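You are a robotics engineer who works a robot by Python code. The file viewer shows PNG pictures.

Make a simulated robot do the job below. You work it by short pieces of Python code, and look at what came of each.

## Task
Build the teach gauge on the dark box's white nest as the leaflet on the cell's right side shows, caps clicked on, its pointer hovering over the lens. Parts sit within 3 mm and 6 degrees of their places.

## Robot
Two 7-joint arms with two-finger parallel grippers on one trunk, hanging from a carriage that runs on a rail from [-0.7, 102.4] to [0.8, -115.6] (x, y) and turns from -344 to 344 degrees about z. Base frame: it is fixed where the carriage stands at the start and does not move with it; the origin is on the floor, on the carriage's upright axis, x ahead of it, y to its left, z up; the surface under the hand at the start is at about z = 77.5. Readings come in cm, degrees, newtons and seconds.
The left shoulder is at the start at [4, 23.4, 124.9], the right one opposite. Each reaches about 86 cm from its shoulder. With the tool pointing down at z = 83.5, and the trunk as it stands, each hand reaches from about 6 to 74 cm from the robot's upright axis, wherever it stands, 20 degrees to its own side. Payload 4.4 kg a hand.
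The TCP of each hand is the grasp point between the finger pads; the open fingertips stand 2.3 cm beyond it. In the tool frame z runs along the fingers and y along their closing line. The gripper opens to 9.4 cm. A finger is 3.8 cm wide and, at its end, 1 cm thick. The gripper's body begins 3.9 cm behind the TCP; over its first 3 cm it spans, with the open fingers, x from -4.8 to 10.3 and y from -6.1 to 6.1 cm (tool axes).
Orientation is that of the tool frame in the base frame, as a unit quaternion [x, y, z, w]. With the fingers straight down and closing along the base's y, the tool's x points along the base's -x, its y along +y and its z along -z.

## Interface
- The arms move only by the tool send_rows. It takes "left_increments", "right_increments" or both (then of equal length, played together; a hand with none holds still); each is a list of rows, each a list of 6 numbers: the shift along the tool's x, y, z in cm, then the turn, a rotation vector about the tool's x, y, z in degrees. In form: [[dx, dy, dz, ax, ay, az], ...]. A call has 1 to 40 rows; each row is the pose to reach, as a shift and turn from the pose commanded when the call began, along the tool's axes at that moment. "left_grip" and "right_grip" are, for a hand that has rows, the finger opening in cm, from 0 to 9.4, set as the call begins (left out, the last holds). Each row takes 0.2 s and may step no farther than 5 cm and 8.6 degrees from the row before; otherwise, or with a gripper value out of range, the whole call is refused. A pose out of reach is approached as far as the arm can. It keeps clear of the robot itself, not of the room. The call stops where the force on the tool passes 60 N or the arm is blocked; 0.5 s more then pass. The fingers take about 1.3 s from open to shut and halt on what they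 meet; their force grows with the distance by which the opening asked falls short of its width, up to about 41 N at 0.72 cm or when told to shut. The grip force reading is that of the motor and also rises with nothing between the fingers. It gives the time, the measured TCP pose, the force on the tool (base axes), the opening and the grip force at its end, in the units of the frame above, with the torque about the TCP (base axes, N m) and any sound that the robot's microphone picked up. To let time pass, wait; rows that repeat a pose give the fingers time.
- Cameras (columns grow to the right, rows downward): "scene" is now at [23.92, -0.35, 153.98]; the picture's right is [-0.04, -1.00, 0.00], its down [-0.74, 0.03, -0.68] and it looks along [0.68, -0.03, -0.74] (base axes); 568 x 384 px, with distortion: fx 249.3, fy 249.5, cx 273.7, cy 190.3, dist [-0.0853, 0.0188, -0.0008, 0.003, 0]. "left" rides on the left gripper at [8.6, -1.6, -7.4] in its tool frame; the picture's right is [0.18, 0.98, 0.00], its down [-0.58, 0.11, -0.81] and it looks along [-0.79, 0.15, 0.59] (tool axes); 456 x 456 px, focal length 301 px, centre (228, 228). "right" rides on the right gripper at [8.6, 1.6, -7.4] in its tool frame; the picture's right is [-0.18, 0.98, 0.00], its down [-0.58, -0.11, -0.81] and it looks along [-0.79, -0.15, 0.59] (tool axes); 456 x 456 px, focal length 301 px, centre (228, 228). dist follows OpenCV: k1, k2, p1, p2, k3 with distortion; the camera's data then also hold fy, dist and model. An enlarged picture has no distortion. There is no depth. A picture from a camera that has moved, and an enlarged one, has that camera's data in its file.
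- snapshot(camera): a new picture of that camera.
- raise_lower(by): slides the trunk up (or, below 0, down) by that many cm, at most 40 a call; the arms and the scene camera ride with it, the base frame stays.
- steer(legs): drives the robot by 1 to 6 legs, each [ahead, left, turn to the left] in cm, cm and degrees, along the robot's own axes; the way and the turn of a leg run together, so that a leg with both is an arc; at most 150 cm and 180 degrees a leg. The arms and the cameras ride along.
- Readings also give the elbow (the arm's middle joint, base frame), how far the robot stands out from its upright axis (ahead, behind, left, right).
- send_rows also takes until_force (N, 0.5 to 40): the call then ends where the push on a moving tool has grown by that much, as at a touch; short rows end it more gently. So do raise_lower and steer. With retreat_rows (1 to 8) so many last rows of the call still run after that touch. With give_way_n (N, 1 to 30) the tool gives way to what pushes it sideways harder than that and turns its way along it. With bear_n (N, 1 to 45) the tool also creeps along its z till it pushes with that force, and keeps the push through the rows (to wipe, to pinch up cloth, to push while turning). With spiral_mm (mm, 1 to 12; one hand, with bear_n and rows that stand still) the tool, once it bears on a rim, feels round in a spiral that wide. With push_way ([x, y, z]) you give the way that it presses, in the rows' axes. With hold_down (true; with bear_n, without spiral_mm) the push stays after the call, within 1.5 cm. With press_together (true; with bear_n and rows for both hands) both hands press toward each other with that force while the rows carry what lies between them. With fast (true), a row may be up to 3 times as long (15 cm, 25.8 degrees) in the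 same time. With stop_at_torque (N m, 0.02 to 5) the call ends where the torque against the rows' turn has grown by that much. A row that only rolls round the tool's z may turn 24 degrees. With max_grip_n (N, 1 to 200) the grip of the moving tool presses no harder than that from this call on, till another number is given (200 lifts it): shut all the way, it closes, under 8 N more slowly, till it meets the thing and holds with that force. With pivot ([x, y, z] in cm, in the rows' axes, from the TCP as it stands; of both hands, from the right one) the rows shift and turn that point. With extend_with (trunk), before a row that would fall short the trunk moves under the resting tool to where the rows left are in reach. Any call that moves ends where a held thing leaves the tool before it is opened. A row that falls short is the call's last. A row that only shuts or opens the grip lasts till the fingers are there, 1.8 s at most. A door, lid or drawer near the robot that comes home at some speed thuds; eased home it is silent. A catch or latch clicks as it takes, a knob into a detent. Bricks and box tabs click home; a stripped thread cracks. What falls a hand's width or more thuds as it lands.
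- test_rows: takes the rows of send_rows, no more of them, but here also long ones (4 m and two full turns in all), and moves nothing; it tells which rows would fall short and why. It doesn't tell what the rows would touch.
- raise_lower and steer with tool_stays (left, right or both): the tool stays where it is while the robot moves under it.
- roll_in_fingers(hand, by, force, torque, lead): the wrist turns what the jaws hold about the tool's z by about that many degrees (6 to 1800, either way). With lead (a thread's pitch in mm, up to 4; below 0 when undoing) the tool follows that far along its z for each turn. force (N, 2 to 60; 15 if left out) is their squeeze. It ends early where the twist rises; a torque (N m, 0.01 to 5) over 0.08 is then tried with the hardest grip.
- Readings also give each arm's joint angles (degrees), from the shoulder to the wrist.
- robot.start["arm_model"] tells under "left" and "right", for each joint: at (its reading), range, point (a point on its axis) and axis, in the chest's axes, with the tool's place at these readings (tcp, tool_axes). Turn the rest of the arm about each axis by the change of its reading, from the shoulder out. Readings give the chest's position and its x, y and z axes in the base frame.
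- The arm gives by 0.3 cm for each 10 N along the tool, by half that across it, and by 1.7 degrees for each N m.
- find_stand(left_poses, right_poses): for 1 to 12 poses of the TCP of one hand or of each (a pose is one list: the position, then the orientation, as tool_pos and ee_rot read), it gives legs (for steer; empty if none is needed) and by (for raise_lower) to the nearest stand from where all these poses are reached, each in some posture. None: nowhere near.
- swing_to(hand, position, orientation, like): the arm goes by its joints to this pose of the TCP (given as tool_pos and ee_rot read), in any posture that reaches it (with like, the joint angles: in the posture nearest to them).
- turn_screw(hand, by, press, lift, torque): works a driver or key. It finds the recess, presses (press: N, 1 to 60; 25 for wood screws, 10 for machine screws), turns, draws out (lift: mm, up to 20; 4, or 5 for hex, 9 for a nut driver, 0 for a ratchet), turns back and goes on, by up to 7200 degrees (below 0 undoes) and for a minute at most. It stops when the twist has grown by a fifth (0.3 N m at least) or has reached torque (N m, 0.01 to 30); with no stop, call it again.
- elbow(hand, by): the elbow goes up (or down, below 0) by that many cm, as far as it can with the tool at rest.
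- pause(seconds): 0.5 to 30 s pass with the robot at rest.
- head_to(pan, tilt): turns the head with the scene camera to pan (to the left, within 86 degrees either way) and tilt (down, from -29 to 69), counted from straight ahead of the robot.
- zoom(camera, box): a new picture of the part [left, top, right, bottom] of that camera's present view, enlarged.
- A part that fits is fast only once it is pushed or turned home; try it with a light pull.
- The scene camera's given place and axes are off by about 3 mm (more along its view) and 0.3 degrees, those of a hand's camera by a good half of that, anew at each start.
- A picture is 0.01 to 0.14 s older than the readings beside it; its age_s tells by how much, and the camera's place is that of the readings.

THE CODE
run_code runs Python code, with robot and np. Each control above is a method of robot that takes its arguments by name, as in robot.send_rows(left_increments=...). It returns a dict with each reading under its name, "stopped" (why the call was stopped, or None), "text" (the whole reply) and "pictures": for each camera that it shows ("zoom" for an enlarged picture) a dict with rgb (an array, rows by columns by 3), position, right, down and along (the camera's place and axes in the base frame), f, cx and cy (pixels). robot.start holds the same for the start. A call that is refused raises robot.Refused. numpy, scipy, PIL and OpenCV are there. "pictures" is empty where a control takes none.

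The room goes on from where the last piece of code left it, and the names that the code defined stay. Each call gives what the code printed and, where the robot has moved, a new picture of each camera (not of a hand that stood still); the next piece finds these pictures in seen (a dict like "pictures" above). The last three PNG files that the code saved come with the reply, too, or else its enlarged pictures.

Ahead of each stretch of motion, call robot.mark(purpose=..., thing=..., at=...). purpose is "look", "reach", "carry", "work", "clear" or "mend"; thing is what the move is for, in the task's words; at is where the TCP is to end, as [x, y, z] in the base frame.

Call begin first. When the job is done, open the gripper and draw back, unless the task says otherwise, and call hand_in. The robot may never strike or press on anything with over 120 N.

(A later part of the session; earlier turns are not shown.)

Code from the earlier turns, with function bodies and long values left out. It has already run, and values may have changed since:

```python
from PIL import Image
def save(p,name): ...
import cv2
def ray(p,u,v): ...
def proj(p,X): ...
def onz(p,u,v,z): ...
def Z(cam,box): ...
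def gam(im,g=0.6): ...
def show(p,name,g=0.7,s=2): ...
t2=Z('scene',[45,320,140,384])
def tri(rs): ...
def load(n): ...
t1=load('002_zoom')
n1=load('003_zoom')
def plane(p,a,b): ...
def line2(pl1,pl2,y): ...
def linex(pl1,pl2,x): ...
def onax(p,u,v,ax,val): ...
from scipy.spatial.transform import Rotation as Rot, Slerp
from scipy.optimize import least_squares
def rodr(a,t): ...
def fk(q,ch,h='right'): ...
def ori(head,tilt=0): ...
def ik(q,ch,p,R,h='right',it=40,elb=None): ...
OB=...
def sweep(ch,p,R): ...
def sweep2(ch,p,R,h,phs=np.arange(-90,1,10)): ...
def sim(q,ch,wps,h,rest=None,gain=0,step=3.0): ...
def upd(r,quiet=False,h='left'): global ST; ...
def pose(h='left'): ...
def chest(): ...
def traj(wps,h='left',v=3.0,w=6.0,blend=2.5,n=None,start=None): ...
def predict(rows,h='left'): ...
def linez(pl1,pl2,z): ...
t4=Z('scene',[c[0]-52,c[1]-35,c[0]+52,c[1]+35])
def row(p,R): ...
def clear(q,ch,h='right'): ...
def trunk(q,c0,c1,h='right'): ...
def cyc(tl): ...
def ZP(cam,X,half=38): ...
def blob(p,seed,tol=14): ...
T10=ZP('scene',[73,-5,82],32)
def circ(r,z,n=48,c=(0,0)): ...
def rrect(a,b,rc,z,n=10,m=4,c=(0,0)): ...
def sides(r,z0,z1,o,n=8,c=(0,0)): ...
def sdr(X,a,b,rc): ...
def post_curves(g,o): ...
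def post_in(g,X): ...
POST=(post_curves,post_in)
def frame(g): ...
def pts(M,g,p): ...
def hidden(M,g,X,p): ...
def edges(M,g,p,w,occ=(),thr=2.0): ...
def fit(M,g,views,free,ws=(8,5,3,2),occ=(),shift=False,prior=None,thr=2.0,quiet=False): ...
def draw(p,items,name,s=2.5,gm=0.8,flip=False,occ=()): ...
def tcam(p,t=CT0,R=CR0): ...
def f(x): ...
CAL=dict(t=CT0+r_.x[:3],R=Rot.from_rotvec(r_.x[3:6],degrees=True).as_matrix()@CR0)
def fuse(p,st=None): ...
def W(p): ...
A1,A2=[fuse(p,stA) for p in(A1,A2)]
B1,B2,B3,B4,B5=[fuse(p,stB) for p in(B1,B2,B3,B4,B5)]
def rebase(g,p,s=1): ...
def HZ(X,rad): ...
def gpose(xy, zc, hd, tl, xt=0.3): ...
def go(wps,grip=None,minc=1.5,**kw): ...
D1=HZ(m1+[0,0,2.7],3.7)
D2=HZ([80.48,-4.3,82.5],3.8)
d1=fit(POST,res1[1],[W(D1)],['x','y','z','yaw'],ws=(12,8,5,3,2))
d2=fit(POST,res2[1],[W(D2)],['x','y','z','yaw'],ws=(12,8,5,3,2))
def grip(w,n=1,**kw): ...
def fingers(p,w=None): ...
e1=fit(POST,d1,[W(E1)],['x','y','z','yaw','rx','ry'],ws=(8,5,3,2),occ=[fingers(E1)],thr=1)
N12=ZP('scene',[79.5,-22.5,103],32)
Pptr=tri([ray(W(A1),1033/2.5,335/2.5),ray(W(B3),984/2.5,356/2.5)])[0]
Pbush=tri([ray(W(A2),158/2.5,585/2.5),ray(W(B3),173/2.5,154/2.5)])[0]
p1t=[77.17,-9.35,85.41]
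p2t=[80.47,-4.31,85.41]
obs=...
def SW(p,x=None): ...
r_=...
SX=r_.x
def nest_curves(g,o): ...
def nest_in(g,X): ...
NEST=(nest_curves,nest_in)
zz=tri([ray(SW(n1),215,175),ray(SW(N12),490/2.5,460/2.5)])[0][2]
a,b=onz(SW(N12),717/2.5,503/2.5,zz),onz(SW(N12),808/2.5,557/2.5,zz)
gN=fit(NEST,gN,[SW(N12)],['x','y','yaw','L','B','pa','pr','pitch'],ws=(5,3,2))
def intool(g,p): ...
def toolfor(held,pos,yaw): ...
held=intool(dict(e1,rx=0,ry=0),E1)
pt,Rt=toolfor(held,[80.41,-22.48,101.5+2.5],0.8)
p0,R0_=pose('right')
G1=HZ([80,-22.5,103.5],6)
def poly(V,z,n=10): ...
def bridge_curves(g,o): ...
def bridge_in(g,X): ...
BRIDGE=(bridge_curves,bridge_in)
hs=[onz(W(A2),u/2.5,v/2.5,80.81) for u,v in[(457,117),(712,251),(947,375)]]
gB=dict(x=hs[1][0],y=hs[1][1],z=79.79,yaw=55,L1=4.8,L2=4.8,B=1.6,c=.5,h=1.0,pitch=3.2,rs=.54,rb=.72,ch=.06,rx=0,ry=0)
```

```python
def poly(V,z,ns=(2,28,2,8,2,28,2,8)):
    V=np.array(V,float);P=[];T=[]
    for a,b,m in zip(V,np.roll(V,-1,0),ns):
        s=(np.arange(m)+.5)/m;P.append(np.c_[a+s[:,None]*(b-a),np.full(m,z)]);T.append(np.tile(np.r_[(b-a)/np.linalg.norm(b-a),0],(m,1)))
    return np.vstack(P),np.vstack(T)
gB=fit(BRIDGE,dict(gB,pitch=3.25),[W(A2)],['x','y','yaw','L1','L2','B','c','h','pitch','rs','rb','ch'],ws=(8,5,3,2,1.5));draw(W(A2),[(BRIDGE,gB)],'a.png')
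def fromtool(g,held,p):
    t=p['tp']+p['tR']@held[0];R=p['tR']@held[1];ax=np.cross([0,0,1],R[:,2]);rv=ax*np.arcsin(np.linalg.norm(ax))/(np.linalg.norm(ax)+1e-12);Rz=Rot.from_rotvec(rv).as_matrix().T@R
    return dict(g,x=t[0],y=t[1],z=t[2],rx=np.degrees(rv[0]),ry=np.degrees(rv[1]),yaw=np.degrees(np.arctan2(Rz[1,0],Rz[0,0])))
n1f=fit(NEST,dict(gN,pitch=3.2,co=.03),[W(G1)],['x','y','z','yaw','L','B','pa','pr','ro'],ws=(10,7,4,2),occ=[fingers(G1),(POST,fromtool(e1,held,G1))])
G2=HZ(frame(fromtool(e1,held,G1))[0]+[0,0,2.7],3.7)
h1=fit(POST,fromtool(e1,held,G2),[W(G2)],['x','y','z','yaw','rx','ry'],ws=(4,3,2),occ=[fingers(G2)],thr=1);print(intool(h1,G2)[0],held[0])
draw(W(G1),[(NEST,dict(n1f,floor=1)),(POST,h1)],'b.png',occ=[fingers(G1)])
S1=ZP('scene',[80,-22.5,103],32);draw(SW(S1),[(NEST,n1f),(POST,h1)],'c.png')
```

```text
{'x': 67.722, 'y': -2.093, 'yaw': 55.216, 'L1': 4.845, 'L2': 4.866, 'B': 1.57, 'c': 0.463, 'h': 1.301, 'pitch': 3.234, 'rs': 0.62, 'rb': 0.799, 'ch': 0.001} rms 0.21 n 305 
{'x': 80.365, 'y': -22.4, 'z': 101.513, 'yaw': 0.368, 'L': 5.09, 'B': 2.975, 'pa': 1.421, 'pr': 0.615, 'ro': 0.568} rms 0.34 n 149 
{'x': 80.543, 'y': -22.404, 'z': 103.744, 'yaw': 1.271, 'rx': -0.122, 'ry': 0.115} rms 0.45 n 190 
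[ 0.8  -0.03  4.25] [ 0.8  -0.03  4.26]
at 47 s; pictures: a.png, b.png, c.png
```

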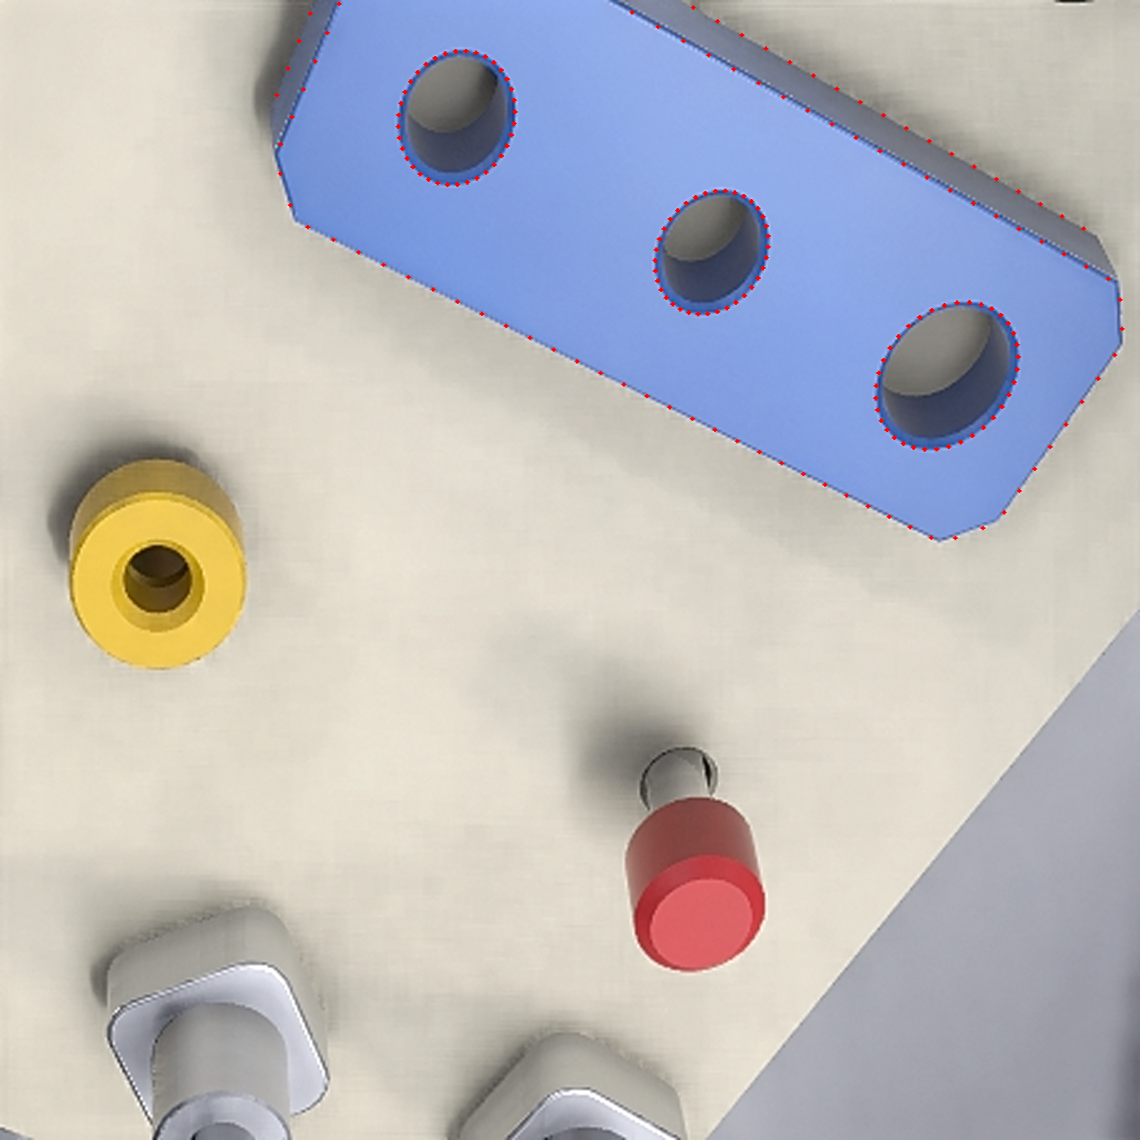

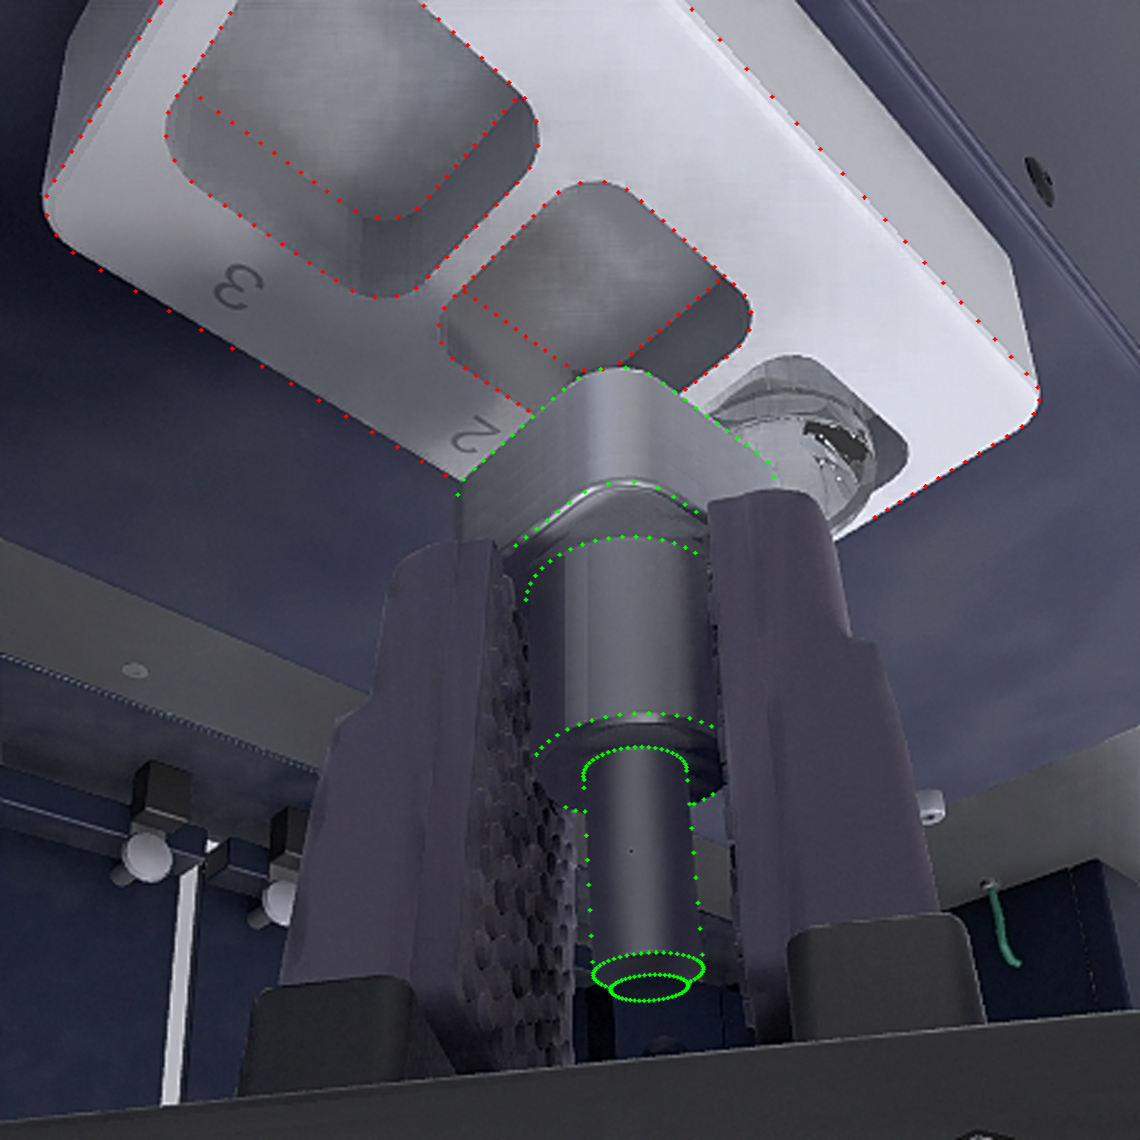

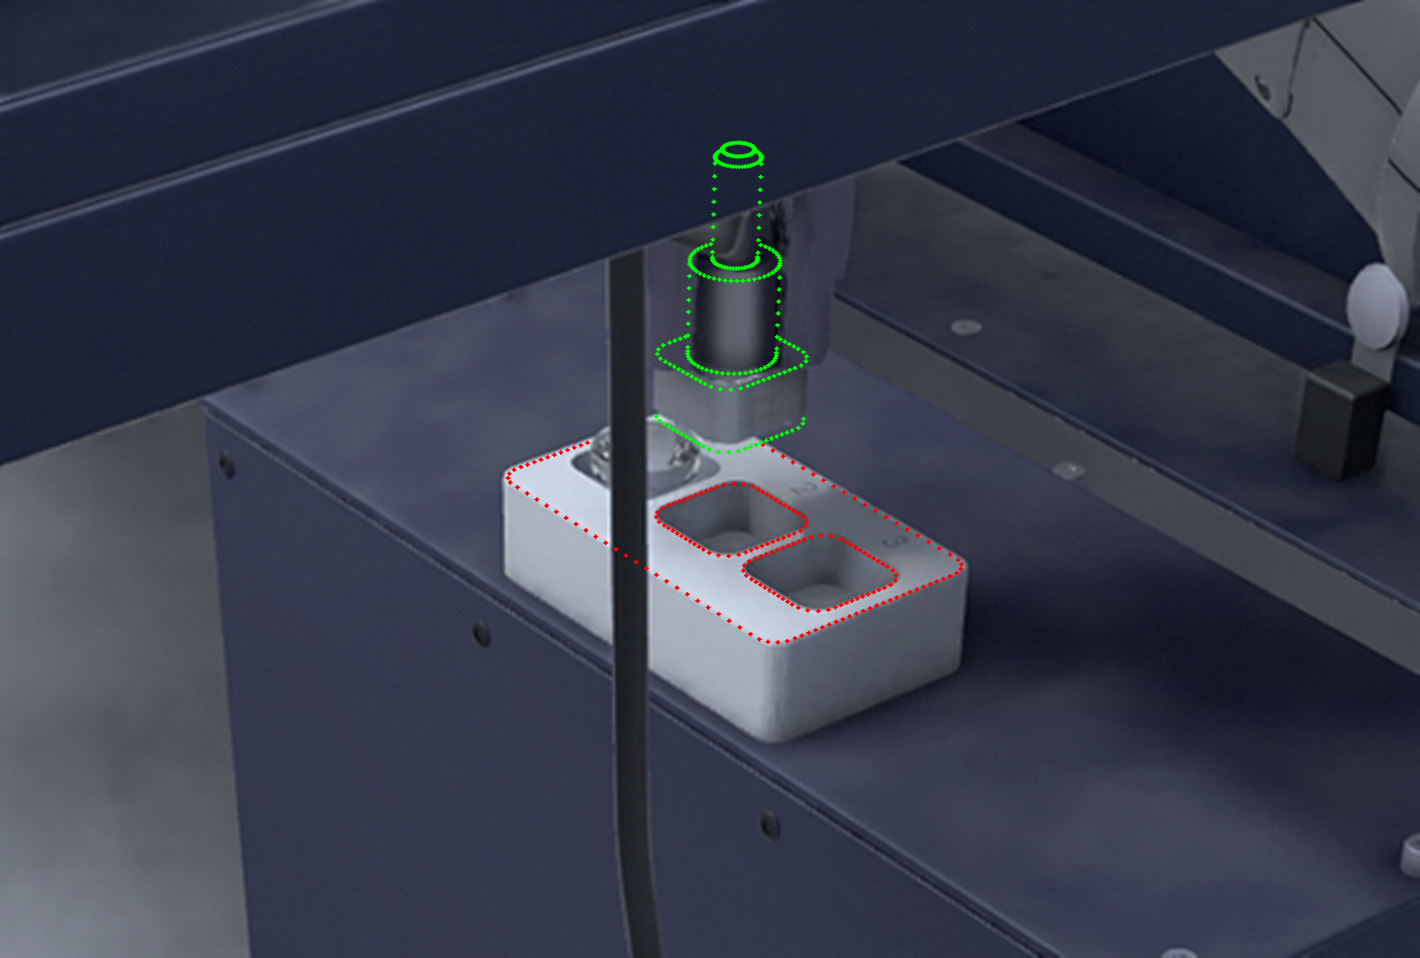

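```python
rs=robot.snapshot(camera='right');print(rs.keys(),rs['text'],rs['pictures']['right']['position'],G1['position'],G2['position'],seen['right']['position'])
G3=HZ([80,-22.5,102],5.3)
oc=[fingers(G3),(POST,fromtool(e1,held,G3))]
for pitch in (3.2,3.25):
    n3=fit(NEST,dict(n1f,pitch=pitch),[W(G3)],['x','y','z','yaw','L','B','pa','pr','ro'],ws=(10,7,4,2),occ=oc)
print(frame(fromtool(e1,held,G3))[0])
sn=fit(NEST,n1f,[SW(S1)],['x','y'],ws=(3,2));sp=fit(POST,h1,[SW(S1)],['x','y'],ws=(5,3,2),occ=[fingers(G3)],thr=1)
Image.fromarray(cv2.resize(gam(S1['rgb'][70:260,210:400],.7),None,fx=6,fy=6,interpolation=cv2.INTER_CUBIC)).save('a.png')
print(open('now.json').read()[:1500])
```

```text
dict_keys(['stopped', 'text', 'taken', 'pictures']) taken [ 72.69 -15.05 112.87] [ 72.69 -15.05 112.87] [ 72.69 -15.05 112.87] [ 72.69 -15.05 112.87]
{'x': 80.367, 'y': -22.404, 'z': 101.512, 'yaw': 0.352, 'L': 5.089, 'B': 2.983, 'pa': 1.422, 'pr': 0.61, 'ro': 0.576} rms 0.35 n 140 
{'x': 80.487, 'y': -22.516, 'z': 101.331, 'yaw': 0.342, 'L': 5.168, 'B': 3.031, 'pa': 1.444, 'pr': 0.619, 'ro': 0.584} rms 0.35 n 141 
[ 80.55 -22.4  103.74]
{'x': 80.399, 'y': -22.483} rms 0.50 n 198 
{'x': 80.939, 'y': -22.624} rms 0.64 n 110 
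{"scene": "pics/105_scene", "right": "pics/105_right", "left": "pics/105_left"}
at 47 s; pictures: a.png
```

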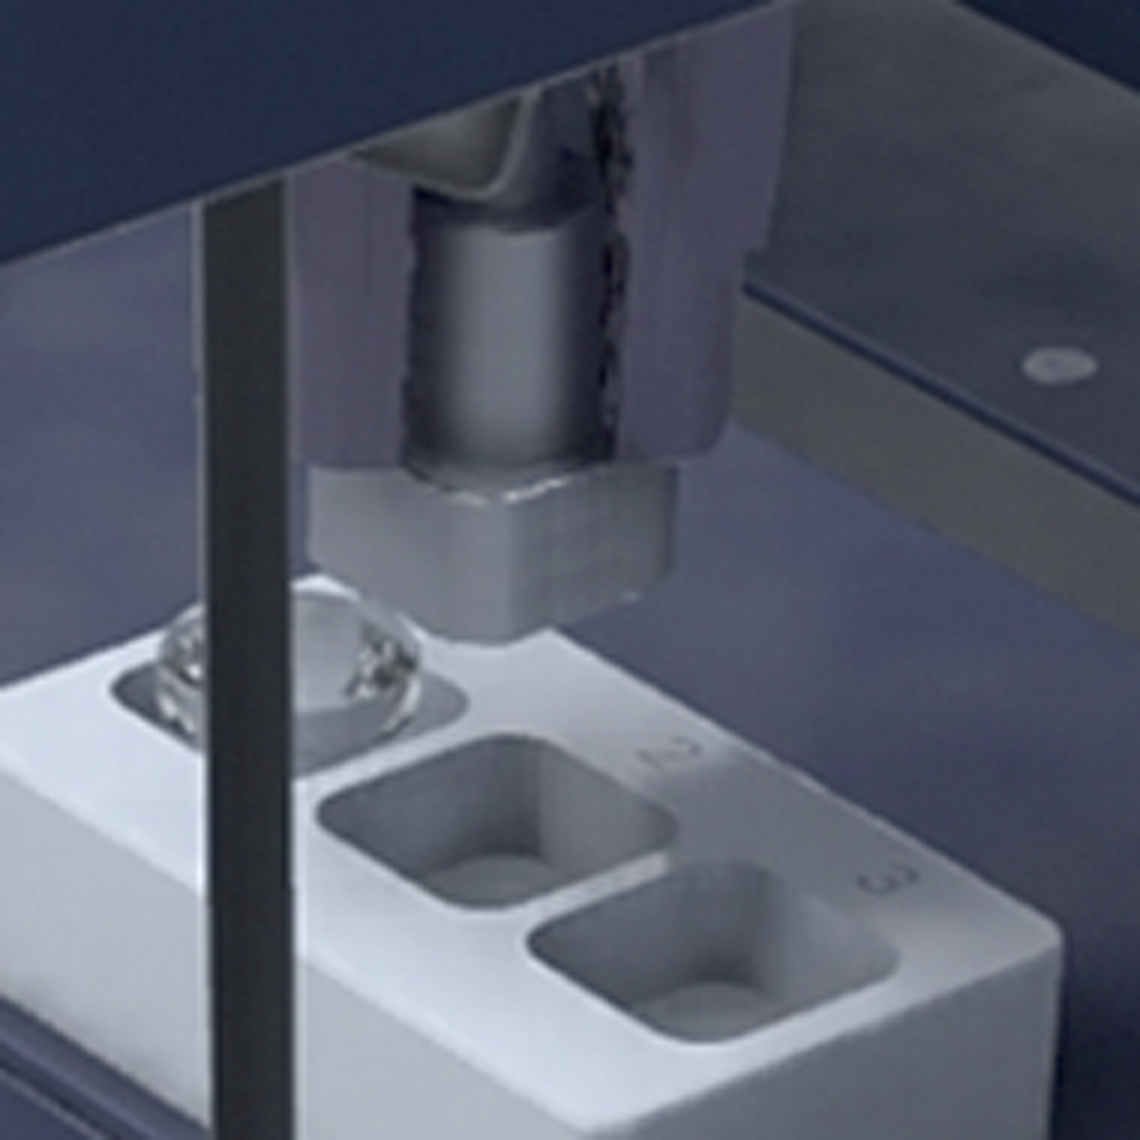

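```python
def post_curves(g,o):
    k=g['a']-g['rc'];cs=[sides(g['rc'],g['zb']+.1,g['h1']-.15,o,6,np.array([sx*k,sy*k])) for sx in(1,-1) for sy in(1,-1)]
    return [rrect(g['a'],g['a'],g['rc'],g['zb']),circ(g['r2'],g['h1']),circ(g['r2'],g['h2']-.05),circ(g['r3'],g['h2']),circ(g['r3'],g['h3']),circ(g['r4'],g['h4']),sides(g['r2'],g['h1'],g['h2'],o),sides(g['r3'],g['h2'],g['h3'],o)]+cs
POST=(post_curves,post_in)
for gg,V_ in [(d1,[D1,B1,A1]),(d2,[D2,B2,A1])]:
    gq,V=fit(POST,dict(gg,zb=.05,a=1.39),[W(v) for v in V_],['x','y','z','yaw','a','rc','zb','h2','h3','h4','r3','r4'],ws=(4,3,2),shift=True,thr=.7)
    if gg is d1: draw(V[0],[(POST,gq)],'a.png');d1n=gq
    else:d2n=gq
gB2,V=fit(BRIDGE,dict(gB,ch=0),[W(A2),SW(T10),SW(t4)],['x','y','z','yaw','L1','L2','B','c','h','pitch','rs','rb'],ws=(5,3,2,1.5),shift=True);draw(V[1],[(BRIDGE,gB2),(POST,d1n),(POST,d2n)],'b.png')
```

```text
{'x': 77.182, 'y': -9.35, 'z': 79.792, 'yaw': 11.081, 'a': 1.403, 'rc': 0.612, 'zb': 0.059, 'h2': 3.398, 'h3': 5.452, 'h4': 5.604, 'r3': 0.501, 'r4': 0.35} rms 0.35 n 772 [[0.015, 0.024, -0.007], [-0.025, -0.034, -0.017], [0.011, 0.01, 0.024]]
{'x': 80.462, 'y': -4.308, 'z': 79.786, 'yaw': 46.705, 'a': 1.402, 'rc': 0.608, 'zb': 0.056, 'h2': 3.399, 'h3': 5.452, 'h4': 5.605, 'r3': 0.5, 'r4': 0.349} rms 0.37 n 768 [[0.004, 0.028, -0.008], [-0.02, -0.041, -0.025], [0.016, 0.014, 0.033]]
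{'x': 67.719, 'y': -2.047, 'z': 79.816, 'yaw': 55.248, 'L1': 4.892, 'L2': 4.882, 'B': 1.583, 'c': 0.491, 'h': 1.213, 'pitch': 3.241, 'rs': 0.615, 'rb': 0.794} rms 0.49 n 971 [[-0.023, 0.037, -0.009], [-0.022, 0.006, -0.019], [0.045, -0.043, 0.028]]
at 47 s; pictures: a.png, b.png
```

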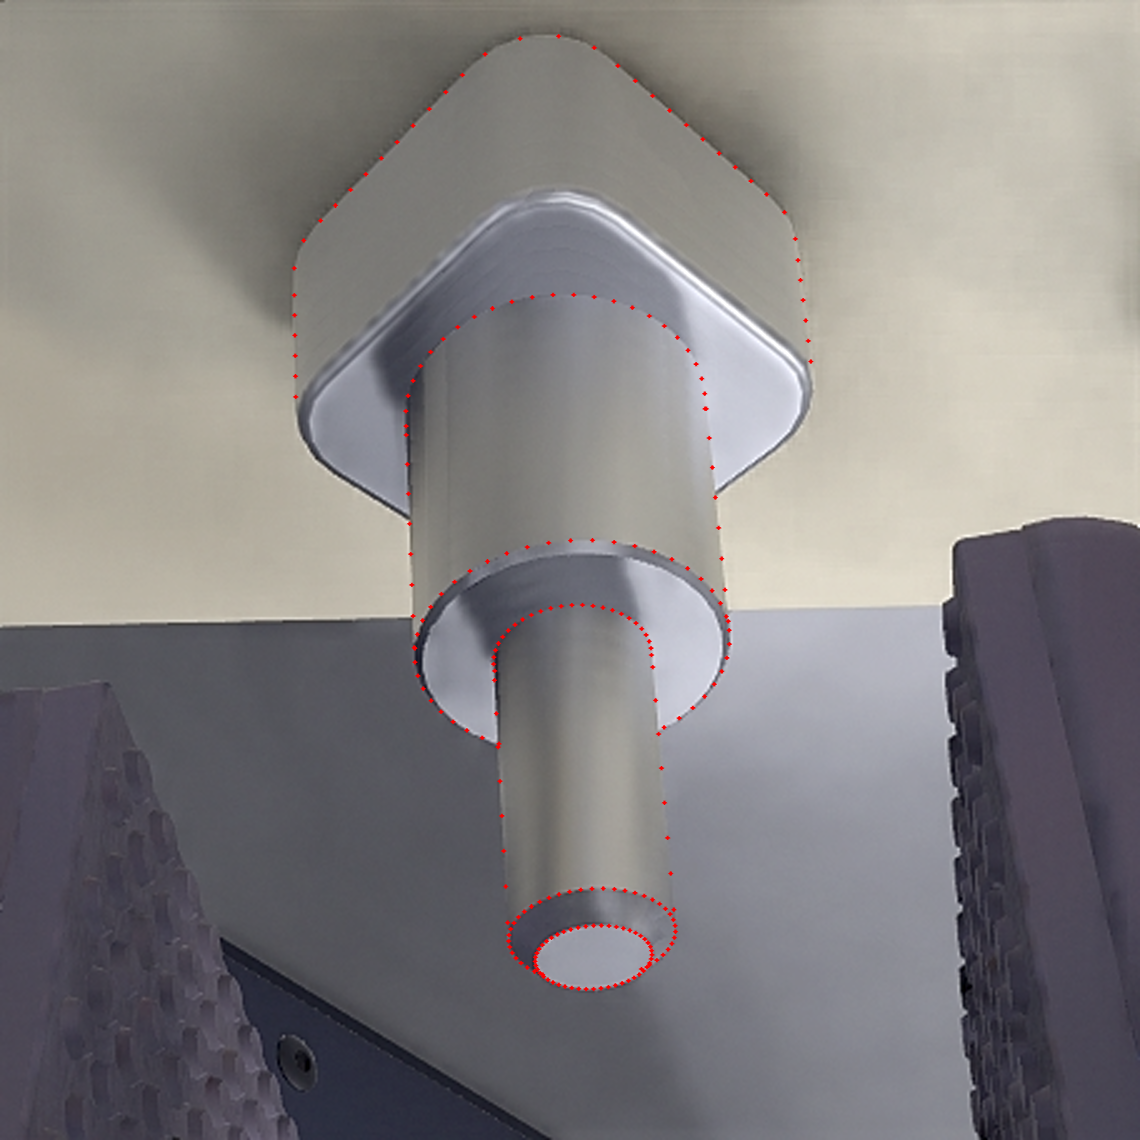

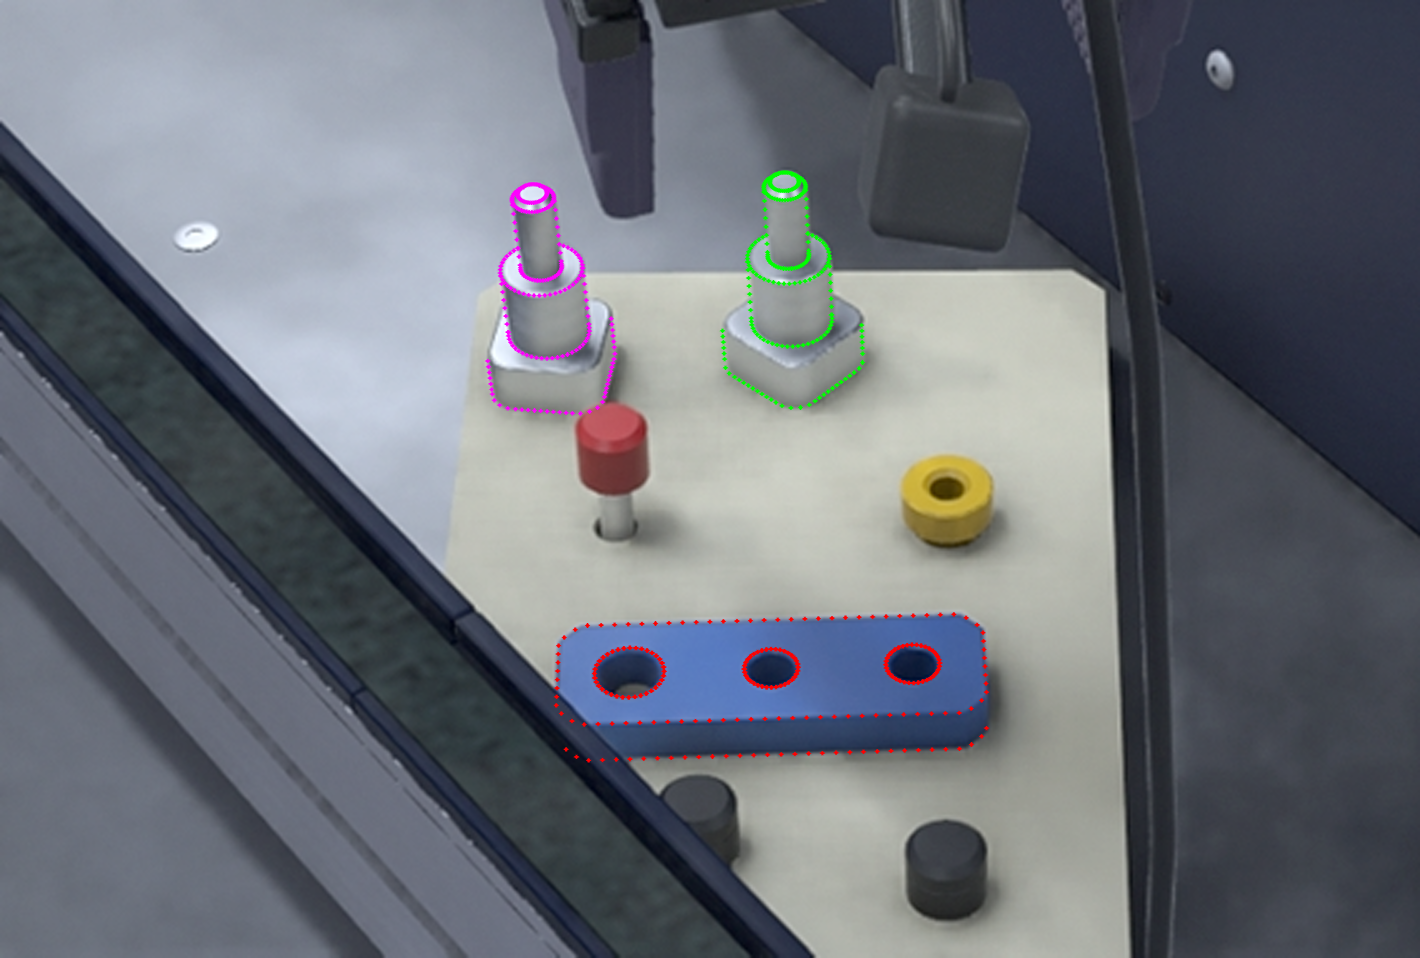

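```python
PD=dict(a=1.402,rc=.61,zb=.058,h2=3.4,h3=5.45,h4=5.6,r3=.5,r4=.35)
h1=fit(POST,dict(h1,**PD),[W(G2)],['x','y','z','yaw','rx','ry'],ws=(4,3,2),occ=[fingers(G2)],thr=1)
e1=fit(POST,dict(e1,**PD),[W(E1)],['x','y','z','yaw','rx','ry'],ws=(4,3,2),occ=[fingers(E1)],thr=1)
held=intool(h1,G2);print(held[0],intool(e1,E1)[0],fromtool(e1,intool(e1,E1),G2)['yaw'])
gN=n3
pt,Rt=toolfor(held,[gN['x'],gN['y'],gN['z']+.3],gN['yaw'])
go([(pt,Rt)],v=.8,start=(G2['tp'],G2['tR']))
def look_post(k,gp,held,name='a.png'):
    G=HZ(frame(gN)[0]+[-1,0,.5],5);gh=fromtool(gp,held,G)
    n=fit(NEST,gN,[W(G)],['x','y','z','yaw'],ws=(8,5,3,2),occ=[fingers(G),(POST,gh)]+PLACED)
    t,R=frame(n);print('post - pocket',frame(gh)[0]-t-R@[k*3.25,0,0],gh['yaw']-n['yaw'],gh['rx'],gh['ry']);draw(W(G),[(NEST,n),(POST,gh)]+PLACED,name,occ=[fingers(G)]);return G,n,gh
PLACED=[]
G4,n4,h4=look_post(0,h1,held)
```

```text
{'x': 80.537, 'y': -22.397, 'z': 103.747, 'yaw': 0.895, 'rx': -0.083, 'ry': 0.143} rms 0.44 n 180 
{'x': 77.115, 'y': -9.497, 'z': 79.851, 'yaw': 10.732, 'rx': -0.052, 'ry': -0.069} rms 0.31 n 184 
[ 0.81 -0.03  4.24] [ 0.81 -0.03  4.25] 0.9434179207969479
pred right [ 44.93 -17.77 115.21] [ 76.6  98.8 -63.2  54.3  74.8 -90.   36.2] ('bar', 3.5) 0.0
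t=48.4 right p=[ 80.22 -22.22 105.91] hd=-35.2 tilt=15.0 roll=-0.2 F=[0.0, -0.3, -0.2] M=[-0.02, 0.02, 0.0] w=1.85 g=41.2 elb=[44.96, -17.87, 115.21] q=[76.4, 99.1, -63.2, 54.8, 74.8, -90.2, 36.2] stop=None
    ["right joints allow a turn about the tool's z of: [130.0, -210.0]", 'stops so far: 1']
{'x': 80.48, 'y': -22.493, 'z': 101.263, 'yaw': 0.448} rms 0.35 n 136 
post - pocket [-0.01  0.02  0.41] -0.045593292329386914 -0.18479946887446774 0.14626530202469956
at 48 s; pictures: scene, right, a.png
```

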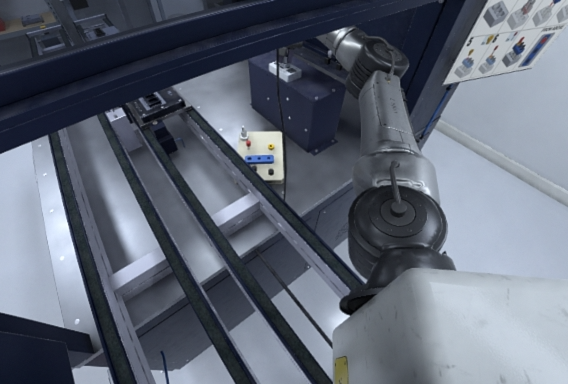

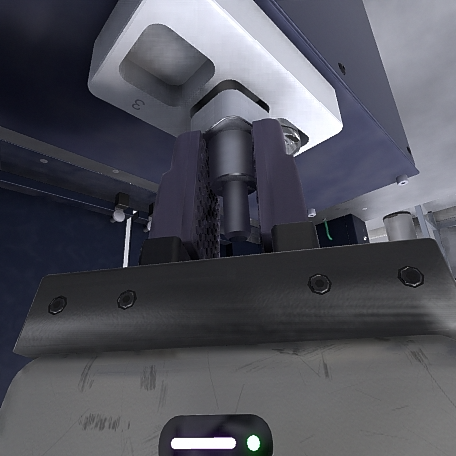

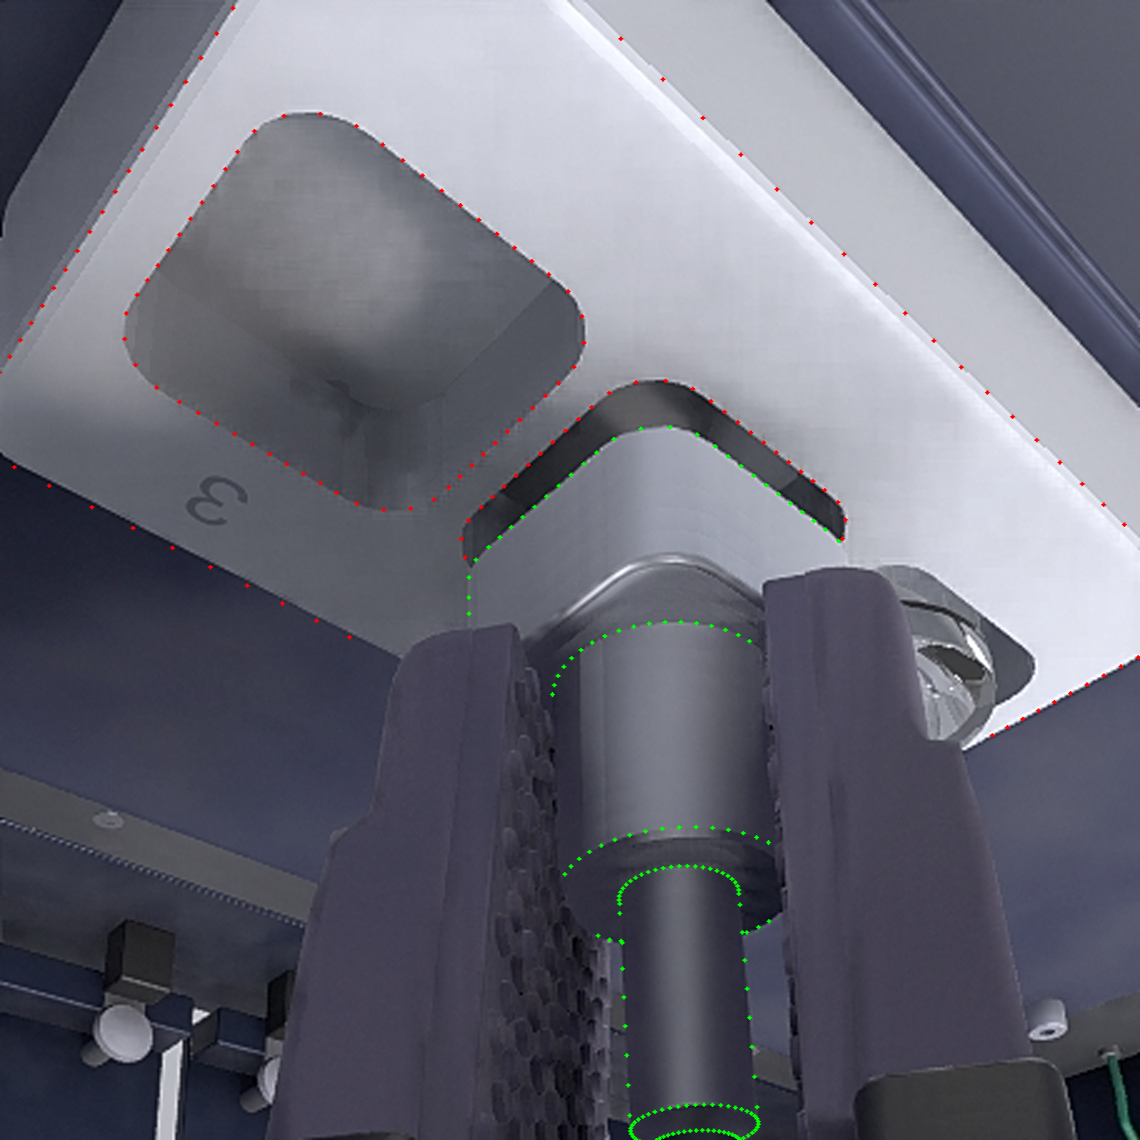

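```python
def rel(d,n,R=None,dyaw=0,**kw):
    R=pose('right')[1] if R is None else R;d=np.array(d,float)
    rows=[np.r_[R.T@(d*[min(1,(i+1)/min(n,2))]*[1,1,0]+d*[0,0,(i+1)/n]),R.T@[0,0,dyaw*min(1,(i+1)/min(n,2))]].tolist() for i in range(n)]
    return upd(robot.send_rows(right_increments=rows,**kw),h='right')
rel([0.01,-0.02,-1.75],8,until_force=5)
G5,n5,h5=look_post(0,h1,held)
```

```text
t=50.9 right p=[ 80.24 -22.36 104.48] hd=-35.3 tilt=15.1 roll=-0.3 F=[-0.8, -0.1, 0.4] M=[-0.01, -0.03, -0.02] w=1.85 g=40.4 elb=[44.3, -17.95, 114.89] q=[75.6, 99.8, -66.4, 55.4, 77.4, -87.2, 37.0] stop=stopped in row 8 (right hand): the force on the tool changed by as much as was asked; the commanded pose now lies on the row's line, as far along as the tool got
    ["right joints allow a turn about the tool's z of: [130.0, -210.0]", 'stops so far: 1', "stopped in row 8 (right hand): the force on the tool changed by as much as was asked; the commanded pose now lies on the row's line, as far along as the tool got"]
{'x': 80.456, 'y': -22.539, 'z': 101.35, 'yaw': 0.559} rms 0.34 n 116 
post - pocket [-0.   -0.04 -1.18] -0.1431081151724906 -0.2773541986647095 0.061888322353421406
at 51 s; pictures: scene, right, a.png
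```

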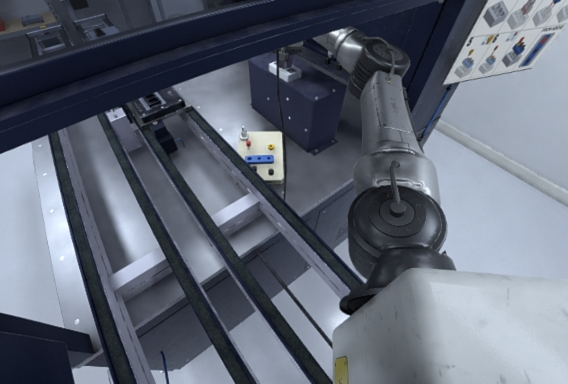

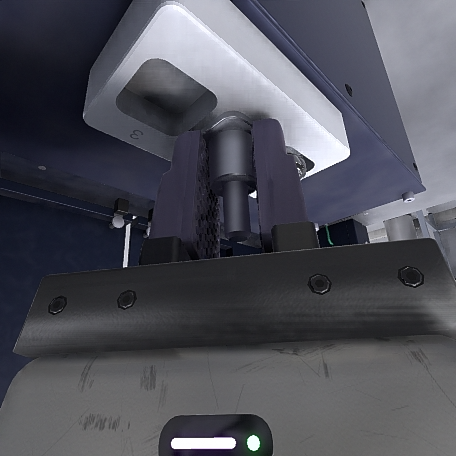

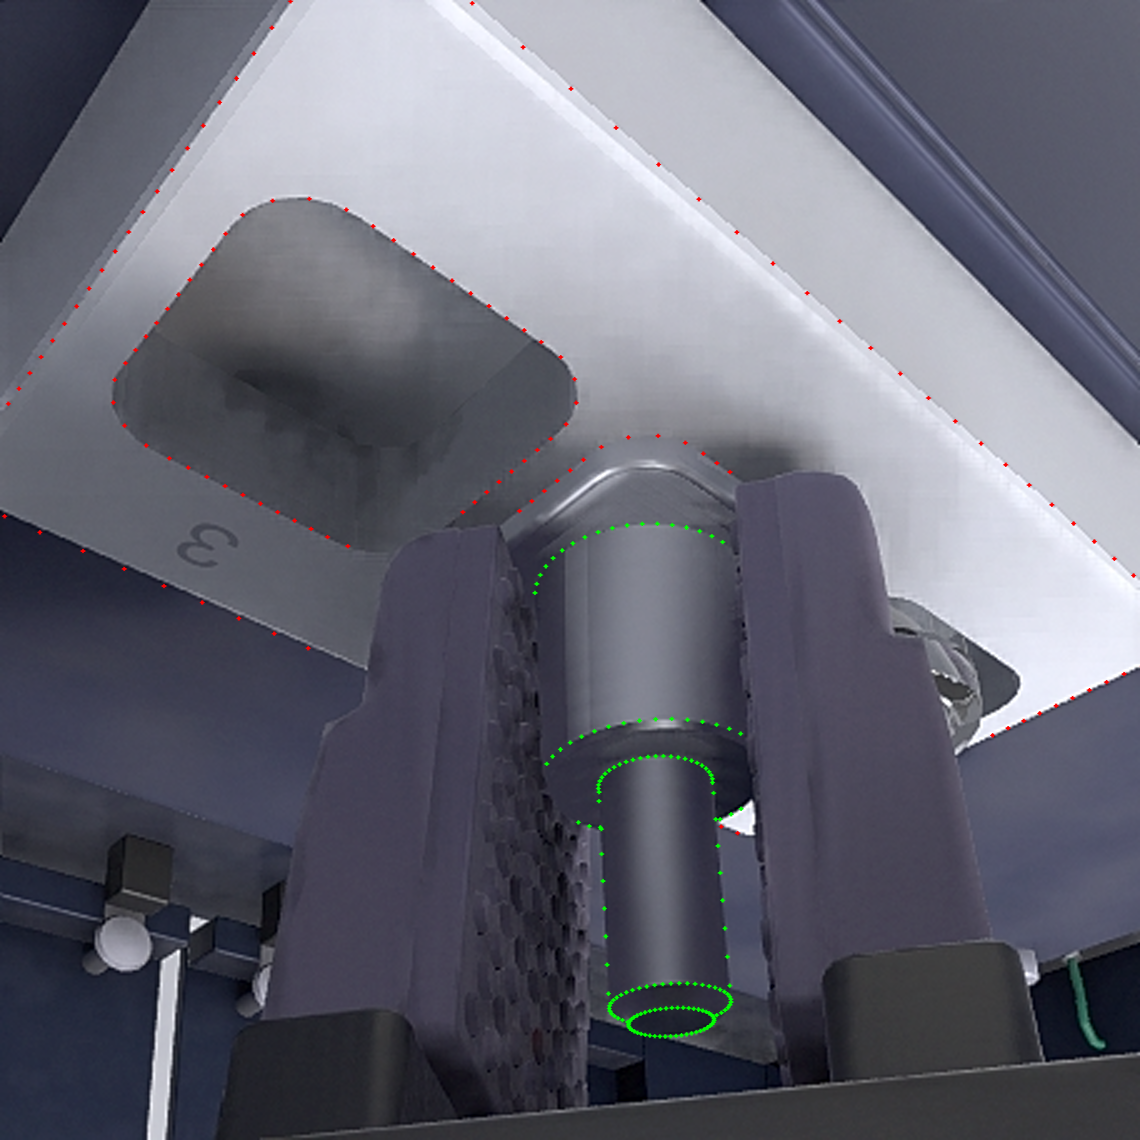

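```python
NS=[n3,n4,n5];gN=dict(gN,**{k:np.mean([n[k] for n in NS]) for k in('x','y','z','yaw')})
PLACED=[(POST,dict(h1,x=gN['x'],y=gN['y'],z=gN['z']-1.2,yaw=gN['yaw'],rx=0,ry=0))]
p0,Rn=G5['tp'],G5['tR']
robot.mark(purpose='clear',thing='first post',at=list(p0))
grip(4.2)
pg,Rg=gpose([80.46,-4.31],79.79+1.6,36,15,xt=0.1)
robot.mark(purpose='reach',thing='second post',at=list(pg))
go([(p0+[-.8,.6,7],Rn),([78.5,-9,110],ori(-5,15)),([79,-6,98],ori(25,15)),(pg-5*Rg[:,2],Rg),(pg-2*Rg[:,2],Rg)],v=2.8,blend=1.8,start=(p0,Rn))
D3=HZ([80.46,-4.31,82.5],3.7);d3=fit(POST,dict(d2n,**PD),[W(D3)],['x','y','z','yaw'],ws=(14,9,5,3,2),occ=[fingers(D3)]);draw(W(D3),[(POST,d3)],'a.png')
```

```text
t=51.6 right p=[ 80.24 -22.36 104.47] hd=-35.3 tilt=15.1 roll=-0.3 F=[-0.4, 0.0, -0.7] M=[-0.02, 0.02, -0.01] w=4.25 g=0.1 elb=[44.3, -17.95, 114.89] q=[75.6, 99.7, -66.4, 55.3, 77.4, -87.2, 37.0] stop=None
    ['left_mean force: [-0.54, -0.1, 0.1]', 'right_mean force: [0.04, 0.02, 0.09]', "right joints allow a turn about the tool's z of: [130.0, -210.0]", 'stops so far: 1']
pred right [ 46.85 -15.98 113.04] [ 68.3  94.6 -91.4  72.1 103.6 -54.2 -16. ] ('bar', 3.2) 0.0
t=56.5 right p=[79.9  -4.84 86.02] hd=35.6 tilt=15.3 roll=-0.1 F=[0.4, -0.5, -0.5] M=[0.01, 0.03, 0.02] w=4.25 g=0.1 elb=[46.78, -15.84, 113.27] q=[63.9, 94.6, -87.6, 71.9, 104.2, -53.6, -15.9] stop=None
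    ["right joints allow a turn about the tool's z of: [180.0, -150.0]", 'stops so far: 1']
{'x': 80.541, 'y': -4.205, 'z': 79.806, 'yaw': 46.799} rms 0.32 n 239
at 57 s; pictures: scene, right, a.png
```

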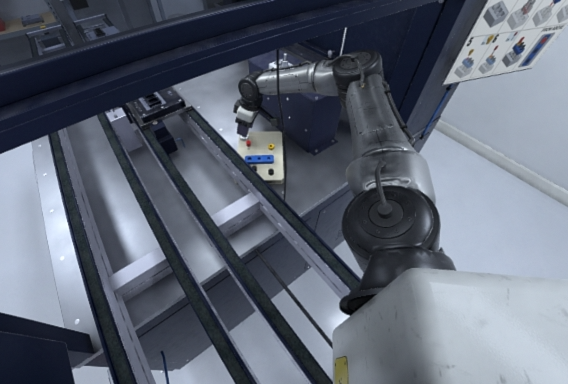

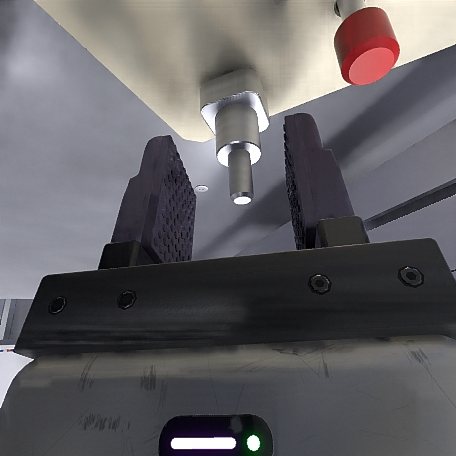

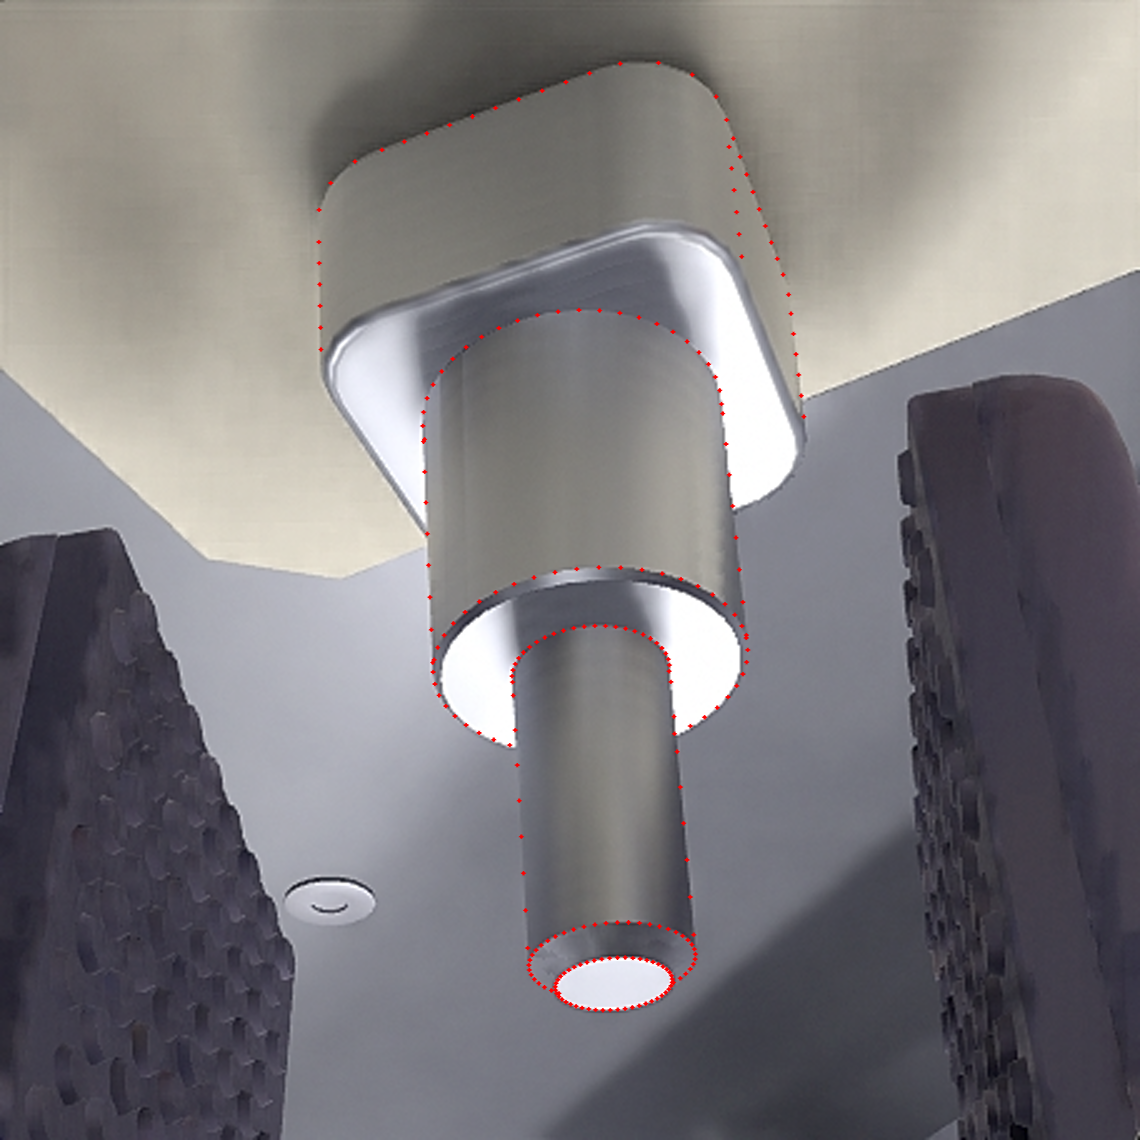

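```python
PT3=HZ([74.9,-2.5,82],2.2)
CAL['t']=CAL['t']+[0,.03,0]
d3=fit(POST,d3,[W(D3)],['x','y','z','yaw'],ws=(3,2),occ=[fingers(D3)])
pg,Rg=gpose([d3['x'],d3['y']],d3['z']+1.6,36,15,xt=0.1)
go([(pg,Rg)],v=1.0,start=(D3['tp'],D3['tR']))
grip(0)
E2=HZ([80.5,-4.25,82.5],3.7);e2=fit(POST,d3,[W(E2)],['x','y','z','yaw','rx','ry'],ws=(8,5,3,2),occ=[fingers(E2)],thr=1);draw(W(E2),[(POST,e2)],'a.png',gm=.6,occ=[fingers(E2)])
held=intool(e2,E2);print(held[0])
N13=ZP('scene',[79.5,-22.5,103],32);show(N13,'b.png',.8,2)
pt,Rt=toolfor(held,frame(gN)[0]+frame(gN)[1]@[-3.25,0,1.0],90+gN['yaw']);print(pt)
p0=E2['tp']
wp=[(p0+[-1,-1.5,14],ori(25,15)),([77,-12,109],ori(5,15)),(pt+[-.6,0,2.5],Rt),(pt,Rt)]
predict(traj(wp,'right',v=2.6,blend=1.5),'right')
```

```text
{'x': 80.524, 'y': -4.181, 'z': 79.806, 'yaw': 46.784} rms 0.32 n 239 
pred right [ 47.77 -14.95 112.47] [ 62.9  92.4 -89.1  69.7 105.5 -51.5 -17. ] ('conv', 4.4) 0.0
t=57.7 right p=[80.19 -4.53 84.05] hd=36.2 tilt=14.7 roll=-0.1 F=[0.1, 0.1, -0.1] M=[-0.05, 0.04, 0.0] w=4.25 g=0.0 elb=[47.66, -15.21, 112.44] q=[62.6, 92.6, -88.7, 69.8, 105.4, -51.8, -17.1] stop=None
    ["right joints allow a turn about the tool's z of: [190.0, -150.0]", 'stops so far: 1']
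t=58.6 right p=[80.19 -4.54 84.04] hd=36.2 tilt=14.7 roll=-0.1 F=[-0.4, -0.5, -0.6] M=[0.0, 0.03, -0.01] w=1.85 g=40.8 elb=[47.66, -15.21, 112.44] q=[62.6, 92.6, -88.7, 69.8, 105.4, -51.8, -17.1] stop=None
    ['left_mean force: [0.03, 0.0, -0.1]', 'right_mean force: [0.02, 0.04, 0.13]', "right joints allow a turn about the tool's z of: [190.0, -150.0]", 'stops so far: 1']
{'x': 80.465, 'y': -4.289, 'z': 79.75, 'yaw': 47.219, 'rx': 0.052, 'ry': -0.006} rms 0.32 n 191 
[0.62 0.01 4.35]
[ 77.13 -23.04 106.68]
pred right [ 45.99 -16.73 115.89] [  65.8   96.8  -48.7   37.4   92.9 -102.7  -89.4] ('bar', 2.0) 0.0
at 59 s; pictures: scene, right, a.png, b.png
```

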